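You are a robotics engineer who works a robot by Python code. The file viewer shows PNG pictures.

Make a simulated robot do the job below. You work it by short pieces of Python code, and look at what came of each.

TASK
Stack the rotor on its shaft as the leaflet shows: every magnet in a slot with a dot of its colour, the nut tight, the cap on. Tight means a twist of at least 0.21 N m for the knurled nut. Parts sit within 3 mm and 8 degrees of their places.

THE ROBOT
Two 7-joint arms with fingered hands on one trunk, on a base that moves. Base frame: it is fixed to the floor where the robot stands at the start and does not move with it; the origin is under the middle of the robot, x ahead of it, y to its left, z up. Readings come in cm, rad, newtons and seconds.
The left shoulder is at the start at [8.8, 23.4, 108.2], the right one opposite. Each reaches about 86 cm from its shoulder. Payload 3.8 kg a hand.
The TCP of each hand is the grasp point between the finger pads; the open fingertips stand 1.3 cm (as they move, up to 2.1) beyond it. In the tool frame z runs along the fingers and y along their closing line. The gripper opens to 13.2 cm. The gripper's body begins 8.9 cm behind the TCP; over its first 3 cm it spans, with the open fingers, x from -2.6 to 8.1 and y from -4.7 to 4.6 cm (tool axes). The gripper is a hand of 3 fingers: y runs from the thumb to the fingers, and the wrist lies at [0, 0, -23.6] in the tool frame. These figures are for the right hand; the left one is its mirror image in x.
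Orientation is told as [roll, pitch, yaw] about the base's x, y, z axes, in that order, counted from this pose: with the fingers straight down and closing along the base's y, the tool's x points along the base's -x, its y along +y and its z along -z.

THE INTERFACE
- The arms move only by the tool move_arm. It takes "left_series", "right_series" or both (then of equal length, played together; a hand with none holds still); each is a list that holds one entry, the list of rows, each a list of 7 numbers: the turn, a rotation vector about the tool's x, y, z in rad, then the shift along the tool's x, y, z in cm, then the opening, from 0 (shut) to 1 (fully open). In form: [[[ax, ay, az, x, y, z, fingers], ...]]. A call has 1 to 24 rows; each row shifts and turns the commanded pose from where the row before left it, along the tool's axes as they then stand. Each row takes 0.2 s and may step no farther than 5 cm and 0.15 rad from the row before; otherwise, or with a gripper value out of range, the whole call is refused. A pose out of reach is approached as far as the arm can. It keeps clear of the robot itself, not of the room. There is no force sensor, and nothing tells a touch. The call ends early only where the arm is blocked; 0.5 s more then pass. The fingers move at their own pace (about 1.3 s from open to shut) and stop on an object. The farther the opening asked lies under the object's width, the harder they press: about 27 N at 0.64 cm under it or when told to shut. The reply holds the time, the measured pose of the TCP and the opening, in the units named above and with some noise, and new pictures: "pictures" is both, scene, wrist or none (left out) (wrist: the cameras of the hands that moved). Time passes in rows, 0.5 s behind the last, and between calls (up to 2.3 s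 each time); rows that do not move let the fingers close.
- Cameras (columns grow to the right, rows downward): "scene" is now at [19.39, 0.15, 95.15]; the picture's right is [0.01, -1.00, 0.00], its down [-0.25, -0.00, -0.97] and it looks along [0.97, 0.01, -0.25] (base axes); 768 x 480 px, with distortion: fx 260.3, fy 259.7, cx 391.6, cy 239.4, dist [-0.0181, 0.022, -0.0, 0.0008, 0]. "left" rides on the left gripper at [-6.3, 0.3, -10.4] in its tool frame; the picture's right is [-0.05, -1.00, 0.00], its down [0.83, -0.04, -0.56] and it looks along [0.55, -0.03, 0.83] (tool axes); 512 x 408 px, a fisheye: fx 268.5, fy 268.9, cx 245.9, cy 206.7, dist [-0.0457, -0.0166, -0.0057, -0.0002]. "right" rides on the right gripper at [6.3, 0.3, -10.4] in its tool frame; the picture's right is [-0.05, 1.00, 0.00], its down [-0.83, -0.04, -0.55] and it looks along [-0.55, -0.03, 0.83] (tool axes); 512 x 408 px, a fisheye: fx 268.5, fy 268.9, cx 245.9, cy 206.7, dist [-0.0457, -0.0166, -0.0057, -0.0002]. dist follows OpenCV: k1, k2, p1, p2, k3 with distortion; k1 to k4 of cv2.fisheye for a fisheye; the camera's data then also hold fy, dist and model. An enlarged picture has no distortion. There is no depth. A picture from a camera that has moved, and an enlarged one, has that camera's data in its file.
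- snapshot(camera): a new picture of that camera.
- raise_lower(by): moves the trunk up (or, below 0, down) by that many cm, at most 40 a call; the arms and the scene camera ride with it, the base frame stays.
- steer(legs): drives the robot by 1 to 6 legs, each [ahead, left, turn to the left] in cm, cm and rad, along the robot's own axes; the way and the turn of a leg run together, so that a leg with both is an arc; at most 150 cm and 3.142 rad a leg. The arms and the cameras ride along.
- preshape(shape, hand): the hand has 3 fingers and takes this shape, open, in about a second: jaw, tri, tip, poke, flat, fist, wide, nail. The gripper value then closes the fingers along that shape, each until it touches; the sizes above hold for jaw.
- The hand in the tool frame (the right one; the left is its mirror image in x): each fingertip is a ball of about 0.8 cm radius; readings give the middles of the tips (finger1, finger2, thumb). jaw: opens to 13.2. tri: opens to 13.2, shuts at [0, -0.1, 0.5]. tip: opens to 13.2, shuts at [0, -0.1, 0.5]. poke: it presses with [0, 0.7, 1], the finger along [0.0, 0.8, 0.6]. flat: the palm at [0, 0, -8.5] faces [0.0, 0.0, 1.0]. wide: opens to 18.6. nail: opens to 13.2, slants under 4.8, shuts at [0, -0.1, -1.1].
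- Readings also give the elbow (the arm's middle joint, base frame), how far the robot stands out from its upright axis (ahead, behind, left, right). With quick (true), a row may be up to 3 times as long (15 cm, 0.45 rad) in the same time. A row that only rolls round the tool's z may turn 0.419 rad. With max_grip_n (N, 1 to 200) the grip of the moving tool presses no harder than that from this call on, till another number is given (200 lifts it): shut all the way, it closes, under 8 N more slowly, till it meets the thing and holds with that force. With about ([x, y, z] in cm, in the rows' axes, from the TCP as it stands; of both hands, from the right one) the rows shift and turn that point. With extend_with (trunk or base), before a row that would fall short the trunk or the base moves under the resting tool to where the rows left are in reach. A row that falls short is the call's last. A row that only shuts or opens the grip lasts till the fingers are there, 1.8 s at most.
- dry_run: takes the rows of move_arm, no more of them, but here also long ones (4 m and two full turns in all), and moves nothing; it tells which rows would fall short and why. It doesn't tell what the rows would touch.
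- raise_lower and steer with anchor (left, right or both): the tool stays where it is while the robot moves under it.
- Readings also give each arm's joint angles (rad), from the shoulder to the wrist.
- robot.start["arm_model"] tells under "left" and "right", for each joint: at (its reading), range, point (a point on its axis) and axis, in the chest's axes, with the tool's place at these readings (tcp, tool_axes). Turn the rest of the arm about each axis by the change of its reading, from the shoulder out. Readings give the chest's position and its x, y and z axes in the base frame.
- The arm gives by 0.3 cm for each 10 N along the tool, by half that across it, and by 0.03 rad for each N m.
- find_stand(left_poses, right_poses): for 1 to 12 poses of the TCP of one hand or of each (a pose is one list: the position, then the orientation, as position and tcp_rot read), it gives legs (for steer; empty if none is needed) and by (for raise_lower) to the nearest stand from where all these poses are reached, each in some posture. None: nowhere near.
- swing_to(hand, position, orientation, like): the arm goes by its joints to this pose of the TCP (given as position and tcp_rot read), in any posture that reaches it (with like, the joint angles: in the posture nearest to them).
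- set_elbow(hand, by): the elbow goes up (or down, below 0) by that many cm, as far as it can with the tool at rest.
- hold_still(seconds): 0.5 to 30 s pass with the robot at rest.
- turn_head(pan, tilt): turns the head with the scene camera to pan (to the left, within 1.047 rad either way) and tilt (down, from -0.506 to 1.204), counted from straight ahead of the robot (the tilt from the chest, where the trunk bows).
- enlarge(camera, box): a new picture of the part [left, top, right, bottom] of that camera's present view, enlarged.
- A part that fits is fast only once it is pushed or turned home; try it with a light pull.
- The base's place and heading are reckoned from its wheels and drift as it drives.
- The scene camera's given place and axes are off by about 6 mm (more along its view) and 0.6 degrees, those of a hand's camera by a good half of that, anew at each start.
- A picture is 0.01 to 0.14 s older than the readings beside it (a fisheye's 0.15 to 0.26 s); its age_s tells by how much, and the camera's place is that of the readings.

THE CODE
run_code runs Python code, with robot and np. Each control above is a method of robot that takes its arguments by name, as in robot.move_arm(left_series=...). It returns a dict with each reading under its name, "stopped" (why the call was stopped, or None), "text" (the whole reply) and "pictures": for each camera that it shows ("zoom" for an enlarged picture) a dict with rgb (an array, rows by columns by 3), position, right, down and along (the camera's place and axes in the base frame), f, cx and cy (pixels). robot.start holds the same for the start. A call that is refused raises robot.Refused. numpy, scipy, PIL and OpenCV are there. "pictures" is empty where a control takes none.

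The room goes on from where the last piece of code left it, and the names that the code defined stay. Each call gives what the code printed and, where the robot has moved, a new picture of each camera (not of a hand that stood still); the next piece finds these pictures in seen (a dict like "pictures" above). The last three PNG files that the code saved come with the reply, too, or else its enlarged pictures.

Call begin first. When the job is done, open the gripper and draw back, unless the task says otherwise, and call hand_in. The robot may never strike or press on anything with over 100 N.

Request:
begin()

```text
The code runs in /workdir/runs/start0.
t: 0.0
left_position: [43.96, 1.22, 98.7]
left_tcp_rot: [-0.001, 0.0, 0.0]
left_width: 13.18
left_shape: jaw
left_fingertips: [[-1.22, 7.45, 0.52], [1.2, 7.41, 0.49], [0.04, -7.51, 0.36]]
left_joint angles: [2.016, 0.689, -0.922, 1.765, -1.426, 1.936, -0.014]
left_elbow: [40.66, 28.54, 111.61]
right_position: [29.91, -32.3, 112.23]
right_tcp_rot: [-0.001, -0.002, 0.0]
right_width: 13.19
right_shape: jaw
right_fingertips: [[1.16, 7.39, 0.5], [-1.26, 7.47, 0.49], [-0.01, -7.49, 0.36]]
right_joint angles: [1.031, 2.302, 0.068, 2.044, -0.667, 1.791, 2.264]
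right_elbow: [6.95, -49.08, 126.92]
trunk travel left (down, up): [-37.5, 10.7]
robot x, y, heading: [0.08, -0.2, 0.003]
stands out: [52.7, 28.0, 35.0, 57.1]
chest position: [4.09, -0.05, 107.43]
chest axes: [[0.8929, 0.0, -0.4503], [0.0, 1.0, 0.0], [0.4503, 0.0, 0.8929]]
head pan, tilt: [0.016, 0.251]
at 0 s; pictures: scene, right, left
```

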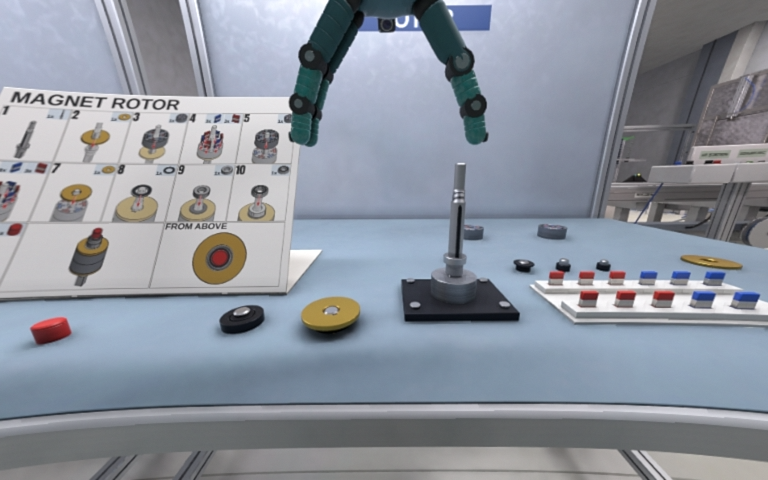

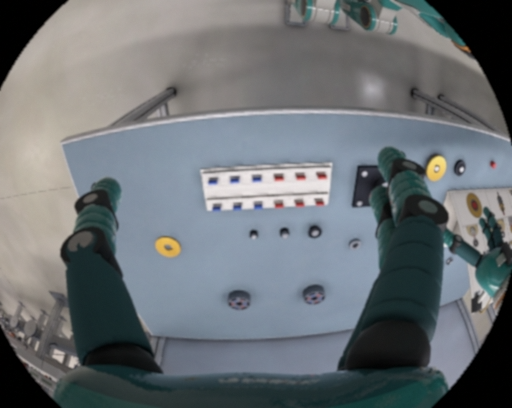

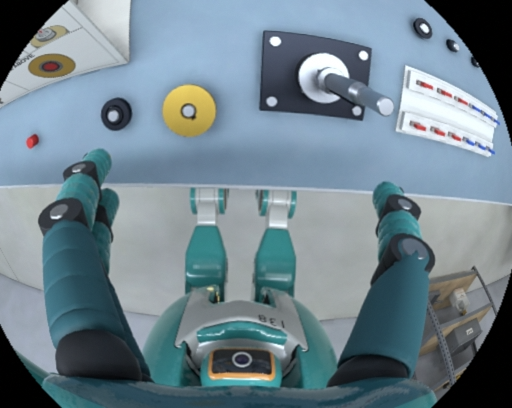

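```python
import numpy as np, cv2
from PIL import Image
print(robot.start.keys())
print(robot.start['arm_model'])
for k,v in robot.start['pictures'].items(): print(k,{a:b for a,b in v.items() if a!='rgb'})
r=robot.enlarge(camera='scene',box=[0,80,310,300])
print(r['text'])
print({a:b for a,b in r['pictures']['zoom'].items() if a!='rgb'}, r['pictures']['zoom']['rgb'].shape)
```

```text
dict_keys(['stopped', 'text', 't', 'left_position', 'left_tcp_rot', 'left_width', 'left_shape', 'left_fingertips', 'left_joint angles', 'left_elbow', 'right_position', 'right_tcp_rot', 'right_width', 'right_shape', 'right_fingertips', 'right_joint angles', 'right_elbow', 'trunk travel left (down, up)', 'robot x, y, heading', 'stands out', 'chest position', 'chest axes', 'head pan, tilt', 'pictures', 'arm_model'])
{'left': {'at': [2.01533, 0.68993, -0.92206, 1.76488, -1.42541, 1.93522, -0.01484], 'range': [[-1.15192, 2.96706], [-0.40143, 2.56563], [-2.56563, 2.56563], [0.03491, 2.51327], [-2.86234, 2.86234], [-2.00713, 2.00713], [-3.00197, 3.00197]], 'point': [[2.0, 17.39, 0.0], [3.84, 23.43, 2.79], [11.92, 25.8, 7.55], [30.81, 28.67, 19.92], [31.83, 19.98, 24.69], [28.84, 1.07, 31.26], [31.32, 1.07, 26.35]], 'axis': [[0.0, -0.9553, -0.2955], [-0.43, -0.2668, 0.8625], [-0.8351, -0.2456, -0.4923], [0.55, -0.3505, -0.7581], [0.1476, 0.9342, -0.3248], [0.893, 0.0152, 0.4497], [-0.4498, 0.0, 0.8931]], 'slides': [False, False, False, False, False, False, False], 'tcp': [39.47, 1.07, 10.15], 'tool_axes': [[-0.8931, -0.0004, -0.4498], [-0.0004, 1.0, -0.0002], [0.4498, 0.0, -0.8931]]}, 'right': {'at': [1.03184, 2.30261, 0.06842, 2.04308, -0.66637, 1.79018, 2.26387], 'range': [[-1.15192, 2.96706], [-0.40143, 2.56563], [-2.56563, 2.56563], [0.03491, 2.51327], [-2.86234, 2.86234], [-2.00713, 2.00713],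 [-3.00197, 3.00197]], 'point': [[2.0, -17.39, 0.0], [3.75, -24.0, 0.95], [0.28, -31.78, 5.53], [-6.47, -49.07, 18.7], [-1.36, -44.85, 26.15], [10.22, -32.23, 36.93], [12.7, -32.23, 32.02]], 'axis': [[0.0, -0.9553, 0.2955], [-0.5133, -0.2536, -0.8199], [-0.3592, -0.8041, 0.4736], [-0.8127, 0.519, 0.2648], [0.572, 0.6239, 0.5325], [-0.5702, 0.7691, -0.2888], [0.4512, -0.0006, -0.8924]], 'slides': [False, False, False, False, False, False, False], 'tcp': [20.88, -32.24, 15.84], 'tool_axes': [[-0.8924, -0.0002, -0.4512], [0.0001, 1.0, -0.0007], [0.4512, -0.0006, -0.8924]]}}
scene {'position': array([19.39,  0.15, 95.15]), 'right': array([ 0.015 , -0.9999,  0.    ]), 'down': array([-0.2493, -0.0038, -0.9684]), 'along': array([ 0.9683,  0.0145, -0.2493]), 'f': 260.3, 'cx': 391.6, 'cy': 239.4, 'fy': 259.7, 'dist': array([-0.0181,  0.022 , -0.    ,  0.0008,  0.    ]), 'model': 'radial', 'age_s': 0.03}
right {'position': array([ 23.7 , -31.88, 122.41]), 'right': array([ 5.040e-02,  9.988e-01, -6.000e-04]), 'down': array([ 0.8299, -0.0416,  0.5563]), 'along': array([ 0.5556, -0.0285, -0.831 ]), 'f': 268.5, 'cx': 245.9, 'cy': 206.7, 'fy': 268.9, 'dist': array([-0.0457, -0.0166, -0.0057, -0.0002]), 'model': 'fisheye', 'age_s': 0.26}
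left {'position': array([ 50.19,   1.56, 109.  ]), 'right': array([ 5.290e-02, -9.986e-01,  3.000e-04]), 'down': array([-0.83  , -0.0438,  0.5561]), 'along': array([-0.5553, -0.0297, -0.8311]), 'f': 268.5, 'cx': 245.9, 'cy': 206.7, 'fy': 268.9, 'dist': array([-0.0457, -0.0166, -0.0057, -0.0002]), 'model': 'fisheye', 'age_s': 0.196}
2.17 times; it has an f, cx and cy of its own
{'position': array([19.39,  0.15, 95.15]), 'right': array([ 0.015 , -0.9999,  0.    ]), 'down': array([-0.2493, -0.0038, -0.9684]), 'along': array([ 0.9683,  0.0145, -0.2493]), 'f': 564.4, 'cx': 842.0, 'cy': 347.8, 'age_s': 0.03} (480, 768, 3)
at 0 s; pictures: 002_zoom.png
```

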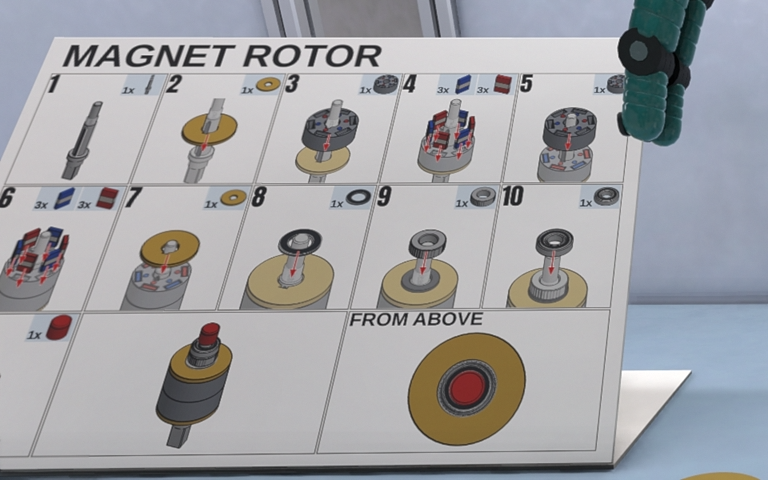

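```python
r=robot.turn_head(pan=0.7,tilt=0.2)
print(r['text'])
```

```text
t: 1.5
left_position: [43.96, 1.22, 98.7]
left_tcp_rot: [-0.001, 0.0, 0.0]
left_width: 13.18
left_shape: jaw
left_fingertips: [[-1.22, 7.45, 0.52], [1.2, 7.41, 0.49], [0.04, -7.51, 0.36]]
left_joint angles: [2.016, 0.689, -0.922, 1.765, -1.426, 1.936, -0.014]
left_elbow: [40.66, 28.54, 111.61]
right_position: [29.91, -32.3, 112.23]
right_tcp_rot: [-0.001, -0.002, 0.0]
right_width: 13.19
right_shape: jaw
right_fingertips: [[1.16, 7.39, 0.5], [-1.26, 7.47, 0.49], [-0.01, -7.49, 0.36]]
right_joint angles: [1.031, 2.302, 0.068, 2.044, -0.667, 1.791, 2.264]
right_elbow: [6.95, -49.08, 126.92]
trunk travel left (down, up): [-37.5, 10.7]
robot x, y, heading: [0.08, -0.2, 0.003]
stands out: [52.7, 28.0, 35.0, 57.1]
chest position: [4.09, -0.05, 107.43]
chest axes: [[0.8929, 0.0, -0.4503], [0.0, 1.0, 0.0], [0.4503, 0.0, 0.8929]]
head pan, tilt: [0.702, 0.199]
at 1 s; pictures: scene
```

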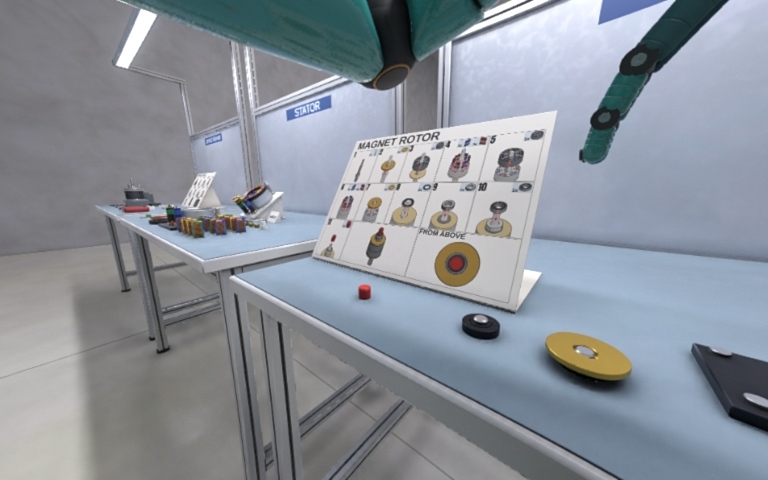

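```python
def zoom(cam,box,name=None):
    r=robot.enlarge(camera=cam,box=box)
    z=r['pictures']['zoom']
    if name: Image.fromarray(z['rgb']).save(name)
    return z
z1=zoom('scene',[340,130,450,198],'a.png')
z2=zoom('scene',[435,118,555,193],'b.png')
z3=zoom('scene',[310,180,430,268],'c.png')
```

```text
at 1 s; pictures: a.png, b.png, c.png
```

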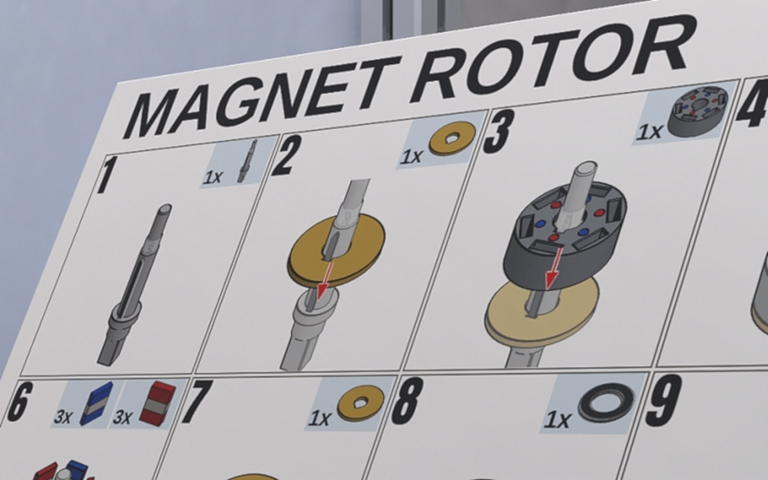

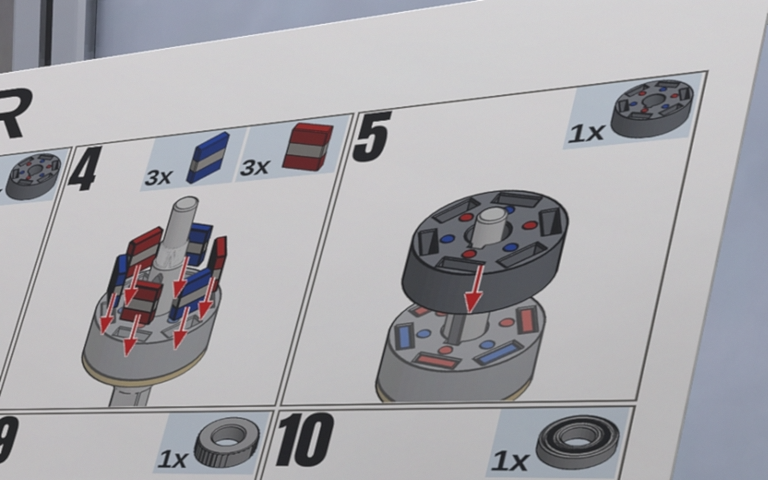

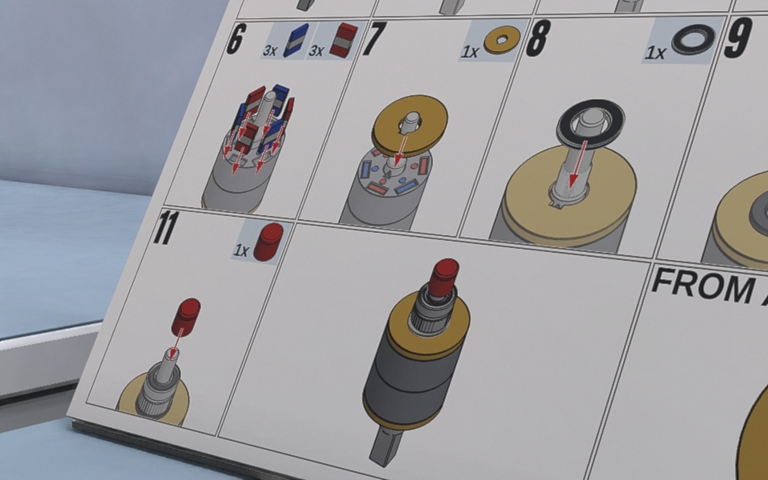

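```python
z1=zoom('scene',[385,178,465,232],'a.png')
z2=zoom('scene',[455,175,545,240],'b.png')
z3=zoom('scene',[405,225,535,305],'c.png')
```

```text
at 1 s; pictures: a.png, b.png, c.png
```

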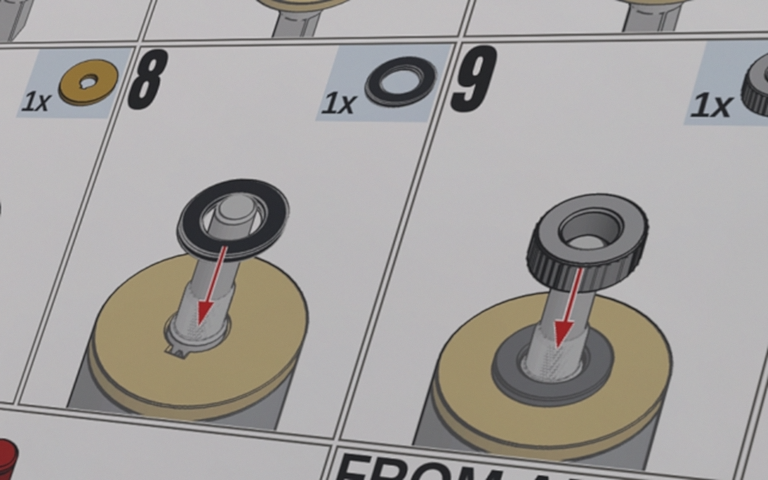

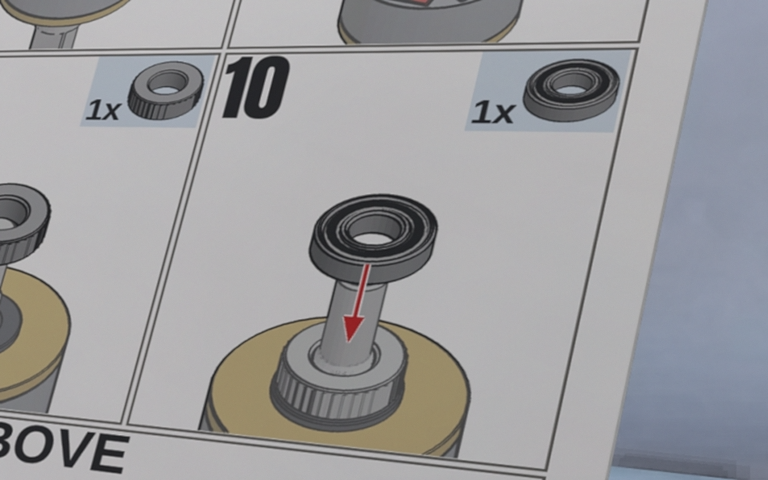

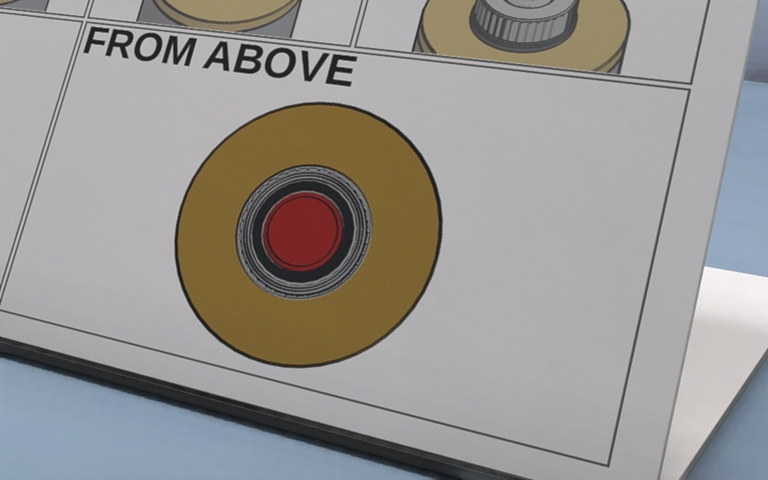

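```python
r=robot.turn_head(pan=-0.25,tilt=0.35)
z1=zoom('scene',[320,110,480,310],'a.png')
z2=zoom('scene',[420,180,680,320],'b.png')
```

```text
at 3 s; pictures: scene, a.png, b.png
```

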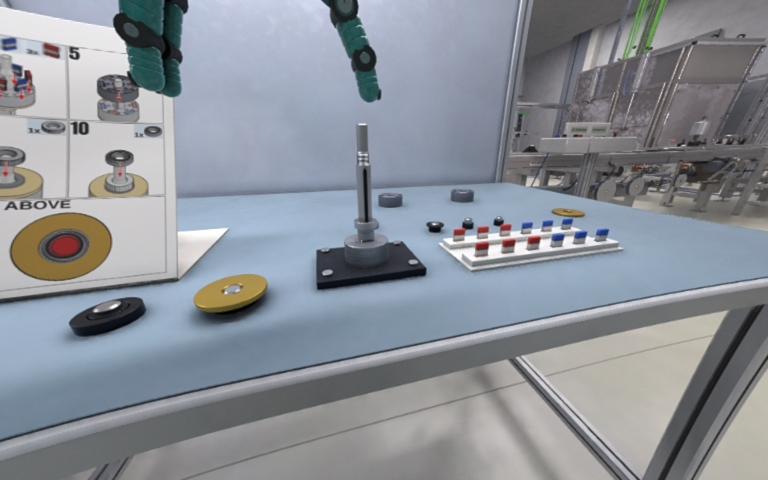

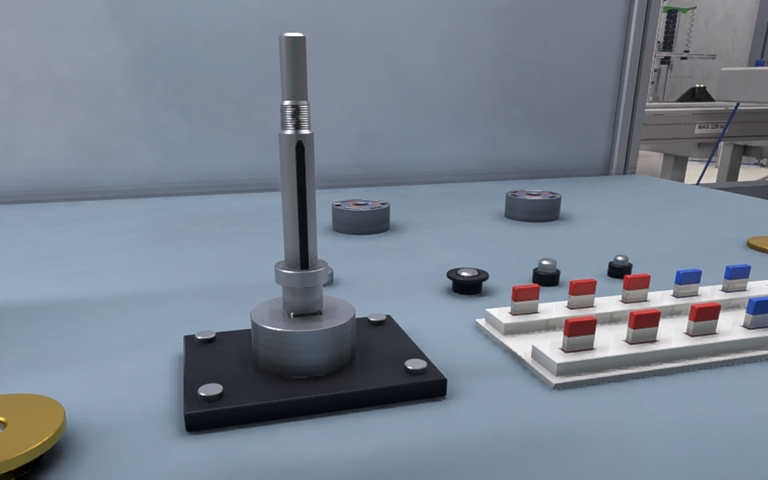

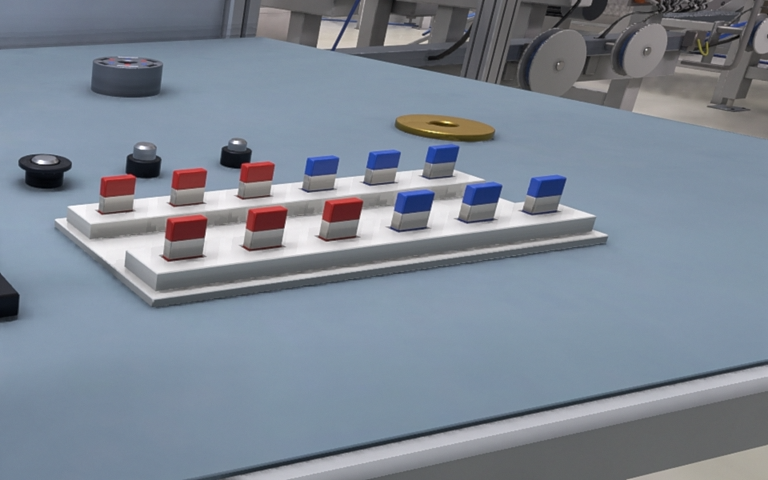

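```python
z1=zoom('scene',[410,200,520,245],'a.png')
z2=zoom('scene',[60,260,280,350],'b.png')
z3=zoom('right',[215,205,385,320],'c.png')
```

```text
at 3 s; pictures: a.png, b.png, c.png
```

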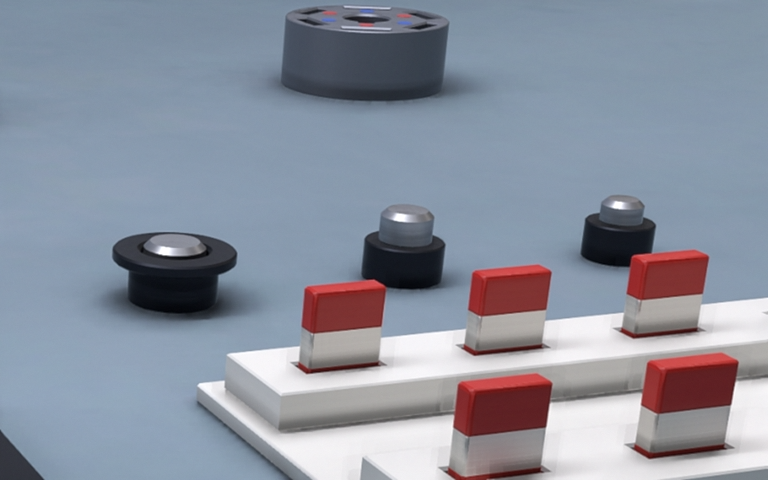

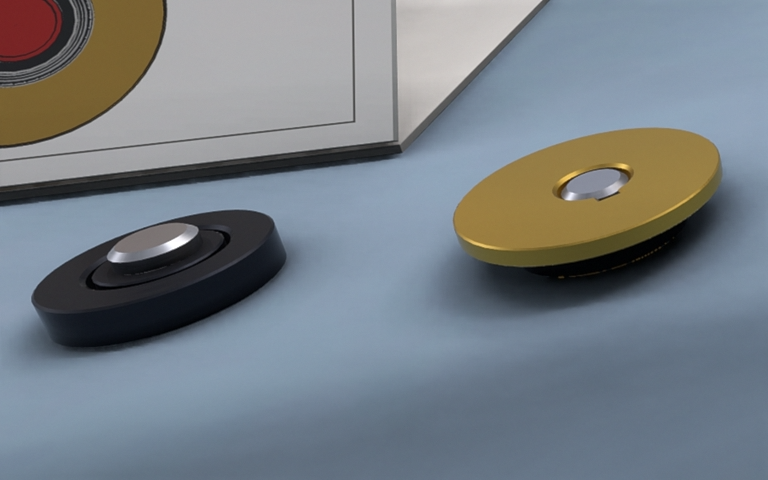

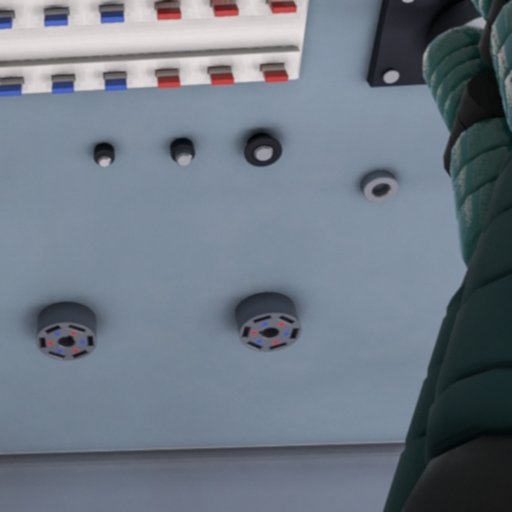

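```python
from scipy.spatial.transform import Rotation as Rot
R0=np.diag([-1.,1,-1])
def rpy2R(r): return Rot.from_euler('xyz',r).as_matrix()@R0
def R2rpy(R): return Rot.from_matrix(R@R0).as_euler('xyz')
def ray(c,u,v):
    fy=c.get('fy',c['f'])
    K=np.array([[c['f'],0,c['cx']],[0,fy,c['cy']],[0,0,1.]])
    p=np.array([[[u,v]]],float)
    if c.get('model')=='fisheye':
        x,y=cv2.fisheye.undistortPoints(p,K,np.array(c['dist'],float))[0,0]
    elif c.get('dist') is not None:
        x,y=cv2.undistortPoints(p,K,np.array(c['dist'],float))[0,0]
    else:
        x=(u-c['cx'])/c['f']; y=(v-c['cy'])/fy
    d=x*np.array(c['right'])+y*np.array(c['down'])+np.array(c['along'])
    return np.array(c['position'],float),d/np.linalg.norm(d)
def proj(c,P):
    P=np.atleast_2d(np.array(P,float))
    M=np.array([c['right'],c['down'],c['along']],float)
    q=(P-np.array(c['position']))@M.T
    fy=c.get('fy',c['f'])
    if c.get('model')=='fisheye':
        r=np.hypot(q[:,0],q[:,1]); th=np.arctan2(r,q[:,2]); k=c['dist']
        td=th*(1+k[0]*th**2+k[1]*th**4+k[2]*th**6+k[3]*th**8)
        x=q[:,0]/np.maximum(r,1e-9)*td; y=q[:,1]/np.maximum(r,1e-9)*td
    else:
        x=q[:,0]/q[:,2]; y=q[:,1]/q[:,2]
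        if c.get('dist') is not None:
            k1,k2,p1,p2,k3=c['dist']; r2=x*x+y*y; s=1+k1*r2+k2*r2**2+k3*r2**3
            x,y=x*s+2*p1*x*y+p2*(r2+2*x*x), y*s+p1*(r2+2*y*y)+2*p2*x*y
    return np.stack([c['cx']+c['f']*x,c['cy']+fy*y],1)
def onz(c,u,v,z):
    o,d=ray(c,u,v); return o+d*(z-o[2])/d[2]
def tri(obs):
    A=np.zeros((3,3));b=np.zeros(3);rs=[ray(*o) for o in obs]
    for o,d in rs:
        M=np.eye(3)-np.outer(d,d);A+=M;b+=M@o
    P=np.linalg.solve(A,b)
    return P,[float(np.linalg.norm(np.cross(P-o,d))) for o,d in rs]
np.set_printoptions(precision=3,suppress=True,linewidth=150)
S=robot.start['pictures']
sc,L,Rr=S['scene'],S['left'],S['right']
print('shaft top',tri([(sc,460,163),(L,385,106)]))
print('disc1',tri([(sc,331,311),(L,189,111),(Rr,436,168)]))
print('blk',tri([(sc,242,312),(L,114,116),(Rr,461,168)]))
print('cap',tri([(sc,50,323),(L,30,143),(Rr,493,164)]))
print('washer',tri([(sc,524,262),(L,424,28),(Rr,315,232)]))
print('disc2',tri([(sc,712,260),(Rr,167,247)]))
print('coreA',tri([(sc,470,227),(Rr,315,296)]))
print('coreB',tri([(sc,552,226),(Rr,238,301)]))
for nm,uv in dict(ring=(355,244)).items(): print(nm,onz(Rr,*uv,80))
```

```text
shaft top (array([48.297, -6.406, 95.979]), [0.3242070601427204, 0.3242070601427156])
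disc1 (array([43.516,  7.039, 81.247]), [0.236651388668528, 0.20415722435696823, 0.06027464496856712])
blk (array([43.285, 16.263, 81.144]), [0.20366714016627338, 0.14567155781998228, 0.15087281888253792])
cap (array([41.169, 32.436, 81.272]), [0.09352724103177992, 0.14400725884429008, 0.19544691370600306])
washer (array([ 58.277, -19.671,  81.359]), [0.40127689938024275, 0.370651754487377, 0.23423264905734245])
disc2 (array([ 60.791, -50.767,  81.249]), [0.013688039542249428, 0.013688039542259115])
coreA (array([ 78.096, -17.12 ,  82.866]), [0.23993288056550352, 0.23993288056549908])
coreB (array([ 78.6  , -36.331,  82.899]), [0.4828614995440147, 0.48286149954401214])
ring [63.48  -9.056 80.   ]
at 3 s; pictures: none, as the robot has not moved
```

```python
ST={'last':robot.start}
CMD={}
def meas(h,r=None):
    r=r or ST['last']
    return np.array(r[h+'_position'],float),rpy2R(r[h+'_tcp_rot'])
def sync(h,g=None):
    p,R=meas(h); CMD[h]=dict(p=p,R=R,g=CMD[h]['g'] if (g is None and h in CMD) else (1.0 if g is None else g))
sync('left',1.0);sync('right',1.0)
def mkrows(h,wps,step=4.0,rstep=0.13):
    p,R,g=CMD[h]['p'].copy(),CMD[h]['R'].copy(),CMD[h]['g']
    rows=[];poses=[]
    for (p1,R1,g1) in wps:
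        p1=p if p1 is None else np.array(p1,float); R1=R if R1 is None else R1; g1=g if g1 is None else g1
        rv=Rot.from_matrix(R.T@R1).as_rotvec()
        n=int(max(1,np.ceil(np.linalg.norm(p1-p)/step-1e-9),np.ceil(np.linalg.norm(rv)/rstep-1e-9)))
        dp=(p1-p)/n; dR=Rot.from_rotvec(rv/n).as_matrix()
        for i in range(n):
            rows.append([float(x) for x in list(rv/n)+list(R.T@dp)+[g1]])
            p=p+dp;R=R@dR;poses.append((p.copy(),R.copy(),g1))
        g=g1
    return rows,poses
def status(h):
    r=ST['last'];p,R=meas(h)
    print(h,'t',r['t'],'pos',p,'rpy',np.array(r[h+'_tcp_rot']),'w',r[h+'_width'],'err',p-CMD[h]['p'],'rerr',Rot.from_matrix(R@CMD[h]['R'].T).as_rotvec(),'stopped',r['stopped'])
def path(h,wps,step=4.0,rstep=0.13,quiet=False,**kw):
    rows,poses=mkrows(h,wps,step,rstep)
    for i in range(0,len(rows),24):
        r=robot.move_arm(**{h+'_series':[rows[i:i+24]]},**kw)
        ST['last']=r
        p,R,g=poses[min(i+24,len(rows))-1]
        CMD[h]=dict(p=p,R=R,g=g)
        if r['stopped']:
            print('STOPPED',r['stopped']); status(h); sync(h); return r
    if not quiet: status(h)
    return r
def go(h,p=None,R=None,g=None,**kw): return path(h,[(p,R,g)],**kw)
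def rel(h,d,g=None,**kw): return go(h,CMD[h]['p']+np.array(d,float),None,g,**kw)
def dry(h,wps):
    rows,poses=mkrows(h,wps,1000,1.5)
    r=robot.dry_run(**{h+'_series':[rows]}); print(r['text']); return r
def do(r):
    ST['last']=r
    if r['stopped']: print('STOPPED',r['stopped'])
    return r
path('left',[([43.96,1.22,104],None,None),([43,18,104],None,None)])
print(ST['last']['text'])
```

```text
left t 4.9 pos [ 43.14  18.15 104.17] rpy [-0.003  0.     0.   ] w 13.18 err [0.14 0.15 0.17] rerr [-0.002  0.     0.   ] stopped None
t: 4.9
left_position: [43.14, 18.15, 104.17]
left_tcp_rot: [-0.003, 0.0, 0.0]
left_width: 13.18
left_shape: jaw
left_fingertips: [[-1.22, 7.45, 0.52], [1.2, 7.41, 0.49], [0.04, -7.51, 0.36]]
left_joint angles: [2.178, 1.297, -1.101, 1.95, -1.133, 1.831, -0.335]
left_elbow: [31.2, 44.3, 118.77]
right_position: [29.92, -32.28, 112.22]
right_tcp_rot: [-0.001, -0.002, 0.0]
right_width: 13.19
right_shape: jaw
right_fingertips: [[1.16, 7.39, 0.5], [-1.26, 7.47, 0.49], [-0.01, -7.49, 0.36]]
right_joint angles: [1.033, 2.304, 0.068, 2.042, -0.665, 1.791, 2.264]
right_elbow: [6.95, -49.08, 126.92]
left joints allow a turn about the tool's z of: [2.618, -3.491]
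trunk travel left (down, up): [-37.5, 10.7]
robot x, y, heading: [0.08, -0.2, 0.003]
stands out: [51.9, 28.0, 50.8, 57.1]
chest position: [4.1, -0.04, 107.41]
chest axes: [[0.8927, -0.0001, -0.4507], [0.0001, 1.0, -0.0001], [0.4507, 0.0, 0.8927]]
head pan, tilt: [-0.248, 0.353]
at 5 s; pictures: scene, left
```

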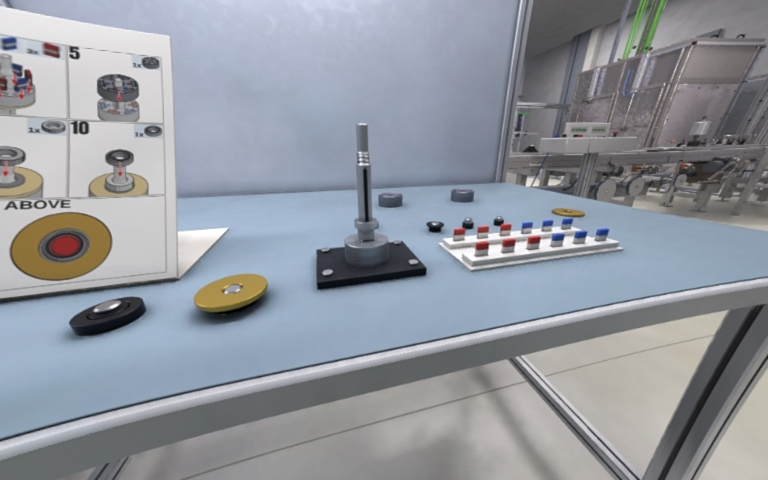

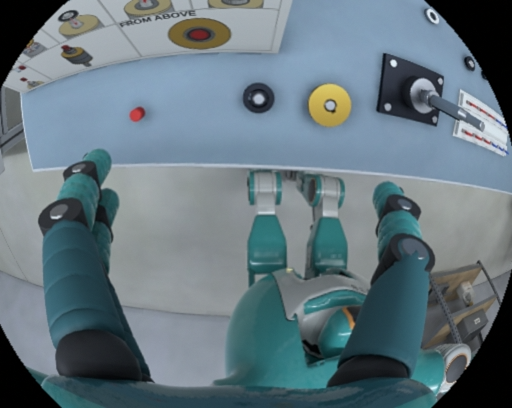

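```python
z1=zoom('left',[225,60,295,130],'a.png')
z2=zoom('left',[295,70,365,140],'b.png')
z3=zoom('left',[400,0,470,70],'c.png')
```

```text
at 5 s; pictures: a.png, b.png, c.png
```

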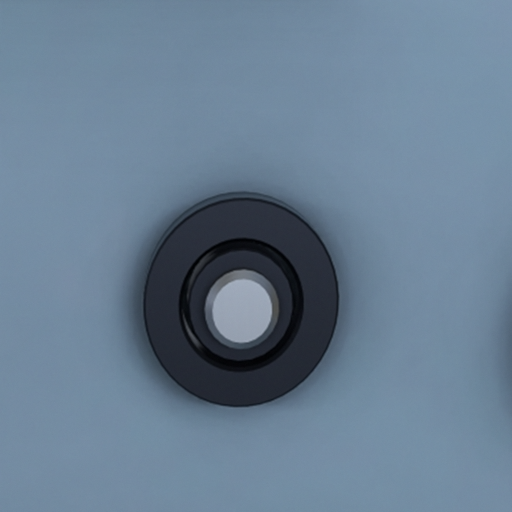

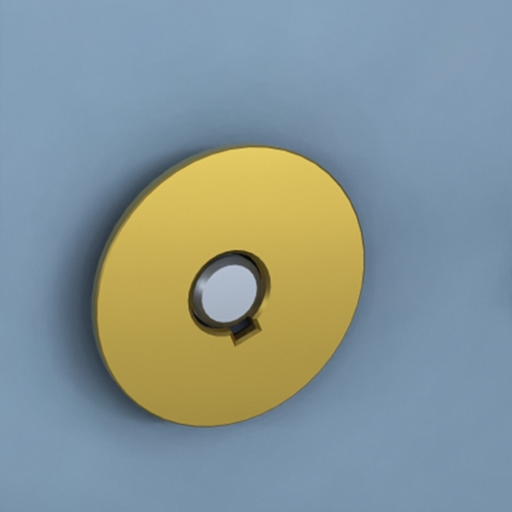

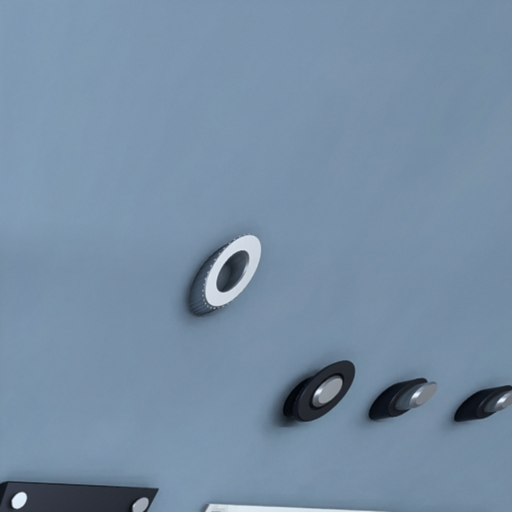

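```python
z1=zoom('right',[415,225,485,295],'a.png')
go('right',[45,-15,112])
```

```text
right t 6.9 pos [ 43.04 -17.33 111.99] rpy [ 0.006 -0.001 -0.002] w 13.19 err [-1.96 -2.33 -0.01] rerr [ 0.007  0.001 -0.002] stopped None
at 7 s; pictures: scene, right, a.png
```

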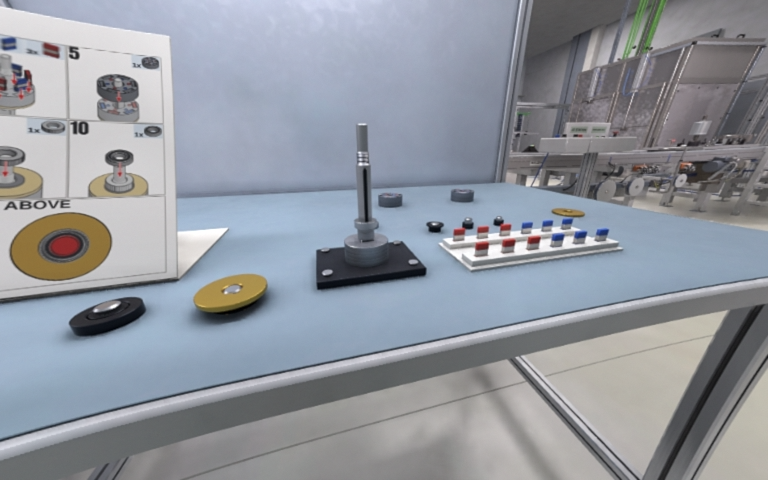

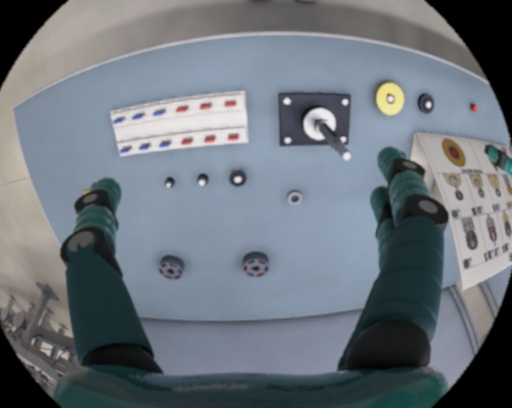

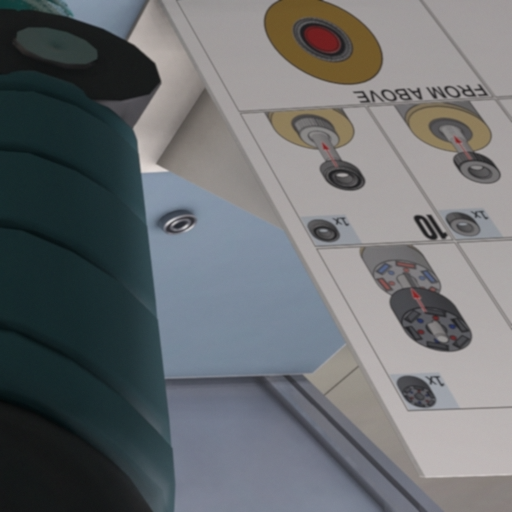

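```python
print(ST['last']['text'])
print(onz(z1,178,221,80.5))
r=do(robot.hold_still(seconds=0.5)); status('right')
```

```text
t: 6.9
left_position: [43.14, 18.17, 104.13]
left_tcp_rot: [-0.001, 0.0, 0.0]
left_width: 13.18
left_shape: jaw
left_fingertips: [[-1.22, 7.45, 0.52], [1.2, 7.41, 0.49], [0.04, -7.51, 0.36]]
left_joint angles: [2.178, 1.293, -1.103, 1.948, -1.133, 1.833, -0.333]
left_elbow: [31.25, 44.01, 118.85]
right_position: [43.04, -17.33, 111.99]
right_tcp_rot: [0.006, -0.001, -0.002]
right_width: 13.19
right_shape: jaw
right_fingertips: [[1.16, 7.39, 0.5], [-1.26, 7.47, 0.49], [-0.01, -7.49, 0.36]]
right_joint angles: [-0.372, 2.562, 1.452, 1.585, -0.895, 1.791, 2.553]
right_elbow: [25.07, -39.98, 127.23]
right hand out of reach, approached as far as the arm can: row 6 (row 6: joint 2 at its end (1 is at the shoulder); short by 2.9 cm and 0.0 rad)
right joints allow a turn about the tool's z of: [0.349, -5.585]
trunk travel left (down, up): [-37.5, 10.7]
robot x, y, heading: [0.08, -0.2, 0.003]
stands out: [51.9, 28.0, 50.7, 47.3]
chest position: [4.1, -0.05, 107.42]
chest axes: [[0.8927, 0.0, -0.4506], [0.0, 1.0, 0.0], [0.4506, 0.0, 0.8927]]
head pan, tilt: [-0.248, 0.353]
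[74.968 28.87  80.5  ]
right t 7.4 pos [ 43.05 -17.33 111.99] rpy [ 0.006 -0.001 -0.002] w 13.19 err [-1.95 -2.33 -0.01] rerr [ 0.007  0.001 -0.002] stopped None
at 7 s; pictures: scene
```

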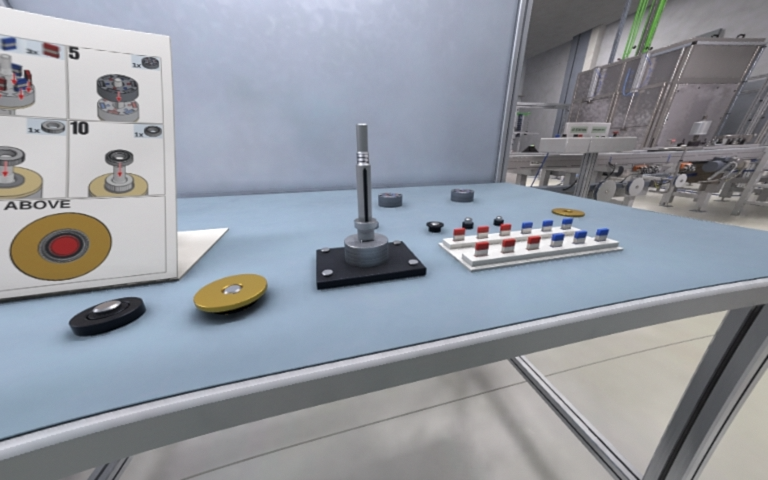

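```python
AM=robot.start['arm_model']
def chest(r=None):
    r=r or ST['last']; return np.array(r['chest position'],float),np.array(r['chest axes'],float).T
def fk(h,q,r=None,allj=False):
    m=AM[h];R=np.eye(3);t=np.zeros(3);pts=[];axs=[]
    for i in range(7):
        a=np.array(m['axis'][i]);a=a/np.linalg.norm(a);c=np.array(m['point'][i])
        pts.append(R@c+t);axs.append(R@a)
        Ri=Rot.from_rotvec(a*(q[i]-m['at'][i])).as_matrix()
        t=R@(c-Ri@c)+t;R=R@Ri
    p=R@np.array(m['tcp'])+t;Rt=R@np.array(m['tool_axes']).T
    cp,cR=chest(r)
    if allj: return cR@p+cp,cR@Rt,np.array(pts)@cR.T+cp,np.array(axs)@cR.T
    return cR@p+cp,cR@Rt
for h in ['left','right']:
    p,R,pts,axs=fk(h,ST['last'][h+'_joint angles'],allj=True);print(p,R2rpy(R),meas(h)[0]);print(pts)
def ik(h,p,R,q0,r=None,it=80,center=0.02):
    rg=np.array(AM[h]['range']);q=np.array(q0,float);mid=rg.mean(1);half=(rg[:,1]-rg[:,0])/2
    for k in range(it):
        pp,RR,pts,axs=fk(h,q,r,True)
        e=np.r_[(p-pp)/30,Rot.from_matrix(R@RR.T).as_rotvec()]
        J=np.vstack([np.cross(axs,pp-pts).T/30,axs.T])
        Ji=J.T@np.linalg.inv(J@J.T+1e-4*np.eye(6))
        dq=Ji@e
        if k<it-10:
            u=(q-mid)/half
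            dq+=(np.eye(7)-Ji@J)@(-center*10*u**5)
        n=np.abs(dq).max()
        if n>0.3:dq*=0.3/n
        q=np.clip(q+dq,rg[:,0],rg[:,1])
    pp,RR=fk(h,q,r)
    err=np.linalg.norm(p-pp)+30*np.linalg.norm(Rot.from_matrix(R@RR.T).as_rotvec())
    return q,err,np.minimum(q-rg[:,0],rg[:,1]-q).min()
def iks(h,p,R,n=14,r=None):
    rg=np.array(AM[h]['range']);rs=np.random.RandomState(0);out=[]
    for i in range(n):
        q,e,m=ik(h,np.array(p,float),R,rs.uniform(rg[:,0],rg[:,1])*0.8,r)
        if e<0.2 and not any(np.abs(q-o[0]).max()<0.3 for o in out): out.append((q,m,fk(h,q,r,True)[2][3]))
    return sorted(out,key=lambda o:-o[1])
import time
t=time.time()
for yaw in [0,1.57,3.14]:
    print('yaw',yaw)
    for o in iks('right',[48.3,-6.4,95],rpy2R([0,0,yaw]))[:4]: print(o[0],round(o[1],2),o[2])
print(time.time()-t)
```

```text
[ 43.153  18.092 104.079] [0.001 0.002 0.001] [ 43.13  18.17 104.12]
[[  5.875  17.34  106.519]
 [  8.749  23.295 108.5  ]
 [ 15.004  30.141 111.251]
 [ 31.352  44.051 118.823]
 [ 36.787  36.548 122.494]
 [ 43.195  18.071 127.714]
 [ 43.192  18.078 122.213]]
[ 42.987 -17.438 111.845] [ 0.003  0.001 -0.001] [ 43.05 -17.33 111.99]
[[  5.875 -17.44  106.519]
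 [  5.275 -24.302 106.972]
 [ 10.739 -29.728 112.825]
 [ 25.123 -40.006 127.156]
 [ 31.99  -33.912 131.046]
 [ 43.004 -17.522 135.476]
 [ 42.998 -17.501 129.975]]
yaw 0
[ 2.21   0.935 -1.38   1.755  1.856 -1.577 -0.264] 0.43 [ 37.809 -34.388 117.597]
[ 2.382  0.945 -1.619  1.756 -1.171  1.428  2.825] 0.18 [ 36.483 -33.701 121.726]
yaw 1.57
[ 2.285  0.944 -1.485  1.756 -1.236  1.511  1.287] 0.5 [ 37.256 -34.181 119.444]
[ 2.214  0.935 -1.386  1.755  1.858 -1.574 -1.835] 0.43 [ 37.782 -34.379 117.698]
yaw 3.14
[ 2.281  0.943 -1.478  1.756 -1.24   1.515 -0.282] 0.49 [ 37.293 -34.198 119.328]
[ 2.362  0.946 -1.591  1.756  1.957 -1.444  2.833] 0.17 [ 36.649 -33.815 121.266]
3.679290294647217
at 7 s; pictures: none, as the robot has not moved
```

```python
sync('right')
go('right',[40,-30,110])
r=do(robot.raise_lower(by=8)); print(r['text'])
sync('left');sync('right')
for yaw in [0,1.57,3.14]:
    print('yaw',yaw)
    for o in iks('right',[48.3,-6.4,95],rpy2R([0,0,yaw]))[:4]: print(o[0],round(o[1],2),o[2])
```

```text
right t 8.6 pos [ 39.88 -30.04 110.09] rpy [ 0.007 -0.002  0.   ] w 13.19 err [-0.12 -0.04  0.09] rerr [ 0.001 -0.001  0.002] stopped None
t: 10.1
left_position: [42.97, 17.85, 111.87]
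left_tcp_rot: [-0.001, 0.002, 0.0]
left_width: 13.18
left_shape: jaw
left_fingertips: [[-1.22, 7.45, 0.52], [1.2, 7.41, 0.49], [0.04, -7.51, 0.36]]
left_joint angles: [1.737, 1.089, -0.836, 1.829, -1.293, 1.976, -0.358]
left_elbow: [30.91, 42.3, 122.97]
right_position: [40.18, -29.83, 117.77]
right_tcp_rot: [0.007, -0.003, -0.003]
right_width: 13.19
right_shape: jaw
right_fingertips: [[1.16, 7.39, 0.5], [-1.26, 7.47, 0.49], [-0.01, -7.49, 0.36]]
right_joint angles: [-0.031, 2.546, 0.483, 1.669, -0.644, 1.496, 2.016]
right_elbow: [12.36, -41.29, 141.21]
trunk travel left (down, up): [-45.5, 2.7]
robot x, y, heading: [0.09, -0.2, 0.003]
stands out: [51.8, 28.0, 49.5, 49.0]
chest position: [0.65, 0.08, 116.03]
chest axes: [[0.9694, 0.0, -0.2456], [0.0, 1.0, 0.0001], [0.2456, -0.0001, 0.9694]]
head pan, tilt: [-0.248, 0.353]
yaw 0
[ 1.85   0.801 -1.444  1.65   1.717 -1.439 -0.344] 0.57 [ 35.602 -33.256 122.093]
[ 2.072  0.795 -1.76   1.649 -1.233  1.223  2.743] 0.26 [ 34.753 -31.422 127.848]
yaw 1.57
[ 1.947  0.806 -1.581  1.65  -1.344  1.344  1.21 ] 0.66 [ 35.302 -32.651 124.659]
[ 1.855  0.802 -1.451  1.649  1.721 -1.435 -1.914] 0.57 [ 35.591 -33.232 122.215]
yaw 3.14
[ 1.928  0.806 -1.556  1.65  -1.359  1.362 -0.356] 0.65 [ 35.366 -32.787 124.187]
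[ 1.897  0.805 -1.511  1.65   1.756 -1.393  2.792] 0.21 [ 35.469 -32.995 123.361]
at 10 s; pictures: scene, right, left
```

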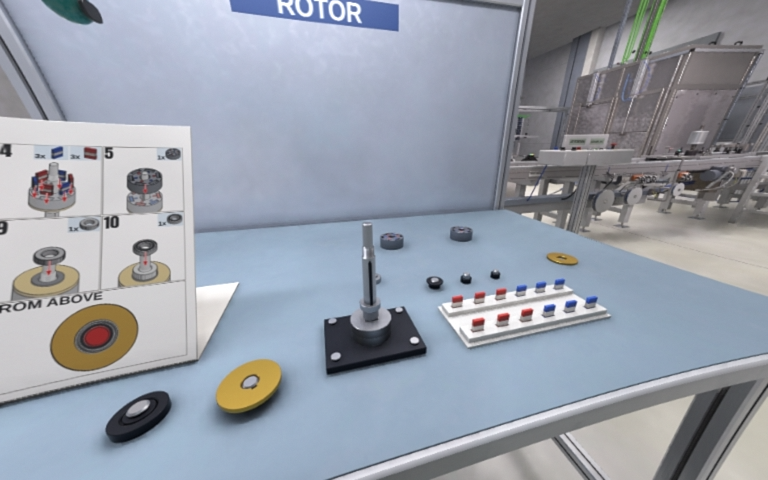

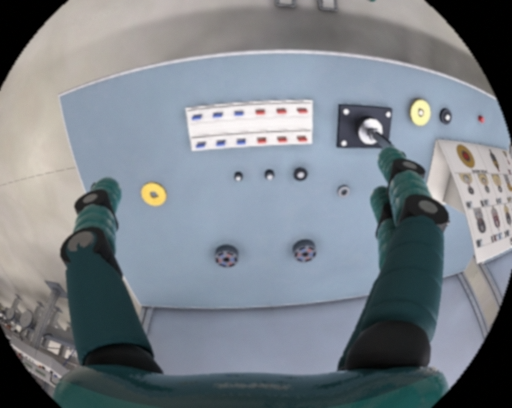

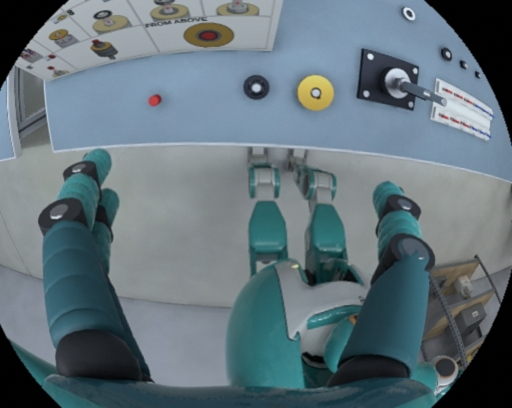

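```python
P=np.array([44,-28,106.]);R=rpy2R([0,0,1.57])
s=iks('right',P,R)
for o in s: print(o)
q=[o for o in s if o[0][4]<0][0][0]
r=do(robot.swing_to(hand='right',position=list(P),orientation=[0,0,1.57],like=[float(x) for x in q])); print(r['text']); sync('right')
CMD['right']['p']=P;CMD['right']['R']=R
for sh in ['tri','tip','nail','jaw']:
    r=do(robot.preshape(shape=sh,hand='right')); print(sh,r['right_width'],r['right_fingertips'])
    CMD['right']['g']=1
    for g in [0.45,0.3,0.15,0.05,0]:
        r=go('right',g=g,quiet=True); print('  ',g,r['right_width'],r['right_fingertips'])
    z=robot.snapshot(camera='right')['pictures']['right']; Image.fromarray(z['rgb']).save(sh+'.png')
```

```text
(array([ 2.009,  1.462, -1.502,  1.898, -1.216,  1.566,  0.849]), np.float64(0.44109371075316717), array([ 22.247, -48.504, 128.741]))
(array([ 1.91 ,  1.456, -1.374,  1.897,  1.9  , -1.612, -2.276]), np.float64(0.3953241957454854), array([ 22.611, -48.785, 127.444]))
(array([ 2.403, -0.267,  2.018,  1.893,  1.258,  1.596, -1.1  ]), np.float64(0.1343373125919875), array([ 28.023,  -2.771, 127.996]))
(array([ 2.344, -0.29 ,  1.94 ,  1.894, -1.848, -1.654,  2.024]), np.float64(0.11164555447253022), array([ 28.51 ,  -2.626, 126.368]))
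(array([-0.573,  2.465,  0.907,  1.733, -0.947,  1.332,  0.646]), np.float64(0.10039387646346487), array([ 19.129, -43.721, 134.987]))
t: 14.8
left_position: [42.93, 17.83, 111.99]
left_tcp_rot: [0.001, -0.005, 0.001]
left_width: 13.18
left_shape: jaw
left_fingertips: [[-1.22, 7.45, 0.52], [1.2, 7.41, 0.49], [0.04, -7.51, 0.36]]
left_joint angles: [1.726, 1.084, -0.829, 1.827, -1.3, 1.977, -0.36]
left_elbow: [30.96, 42.04, 122.85]
right_position: [44.05, -28.06, 106.03]
right_tcp_rot: [0.0, 0.0, 1.567]
right_width: 13.19
right_shape: jaw
right_fingertips: [[1.16, 7.39, 0.5], [-1.26, 7.47, 0.49], [-0.01, -7.49, 0.36]]
right_joint angles: [1.951, 1.45, -1.442, 1.887, -1.23, 1.585, 0.855]
right_elbow: [22.35, -48.79, 128.0]
trunk travel left (down, up): [-45.5, 2.7]
robot x, y, heading: [0.07, -0.2, 0.003]
stands out: [52.6, 28.0, 49.5, 56.0]
chest position: [0.32, -0.05, 116.1]
chest axes: [[0.9714, 0.0, -0.2373], [0.0, 1.0, -0.0001], [0.2373, 0.0001, 0.9714]]
head pan, tilt: [-0.248, 0.353]
tri 13.19 [[1.16, 7.39, 0.5], [-1.26, 7.47, 0.49], [-0.01, -7.49, 0.36]]
   0.45 5.77 [[1.24, 3.51, 0.54], [-1.2, 3.62, 0.46], [-0.03, -3.79, 0.34]]
   0.3 3.89 [[1.24, 2.72, 0.52], [-1.16, 2.71, 0.56], [-0.01, -2.89, 0.35]]
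   0.15 1.79 [[1.19, 1.67, 0.54], [-1.2, 1.67, 0.45], [0.07, -1.82, 0.41]]
   0.05 0.45 [[1.21, 0.95, 0.5], [-1.23, 1.03, 0.46], [0.03, -1.16, 0.36]]
   0 0.0 [[1.24, 0.24, 0.4], [-1.21, 0.22, 0.48], [0.0, -0.11, 0.18]]
tip 13.18 [[1.2, 6.69, 0.79], [-1.26, 6.75, 0.78], [0.03, -7.02, 0.8]]
   0.45 5.64 [[1.24, 3.52, 0.47], [-1.21, 3.53, 0.39], [0.01, -3.88, 0.34]]
   0.3 3.84 [[1.29, 2.82, 0.56], [-1.16, 2.79, 0.61], [-0.04, -2.75, 0.45]]
   0.15 2.0 [[1.18, 1.69, 0.51], [-1.17, 1.69, 0.53], [-0.02, -1.71, 0.35]]
   0.05 0.56 [[1.21, 0.46, 0.39], [-1.19, 0.48, 0.28], [0.02, -0.52, 0.14]]
   0 0.0 [[1.26, 0.15, 0.3], [-1.2, 0.22, 0.3], [0.02, -0.02, 0.13]]
nail 12.45 [[1.23, 6.72, 0.7], [-1.2, 6.73, 0.79], [-0.05, -6.98, 0.62]]
   0.45 5.98 [[1.24, 3.57, -0.38], [-1.22, 3.46, -0.4], [0.03, -3.75, -0.16]]
   0.3 4.04 [[1.23, 2.76, -1.06], [-1.15, 2.79, -1.09], [-0.07, -3.0, -1.2]]
   0.15 1.8 [[1.28, 1.53, -1.09], [-1.15, 1.65, -1.12], [-0.01, -1.75, -1.25]]
   0.05 0.66 [[1.21, 1.12, -1.13], [-1.22, 0.99, -1.06], [0.01, -1.25, -1.17]]
   0 0.0 [[1.19, 0.2, -1.29], [-1.19, 0.18, -1.27], [0.1, -0.17, -1.45]]
jaw 12.49 [[1.25, 6.6, 0.77], [-1.15, 6.57, 0.6], [0.01, -7.15, 0.52]]
   0.45 5.94 [[1.3, 3.74, 0.49], [-1.22, 3.77, 0.57], [0.07, -3.87, 0.38]]
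   0.3 3.93 [[1.25, 2.81, 0.47], [-1.18, 2.81, 0.49], [0.05, -2.83, 0.35]]
   0.15 1.95 [[1.24, 1.56, 0.6], [-1.16, 1.55, 0.52], [0.0, -1.69, 0.27]]
   0.05 0.63 [[1.21, 0.77, 0.42], [-1.18, 0.78, 0.38], [0.0, -0.74, 0.15]]
   0 0.0 [[1.15, 0.14, 0.34], [-1.2, 0.17, 0.39], [-0.11, -0.12, 0.14]]
at 45 s; pictures: scene, right, tip.png, nail.png, jaw.png
```

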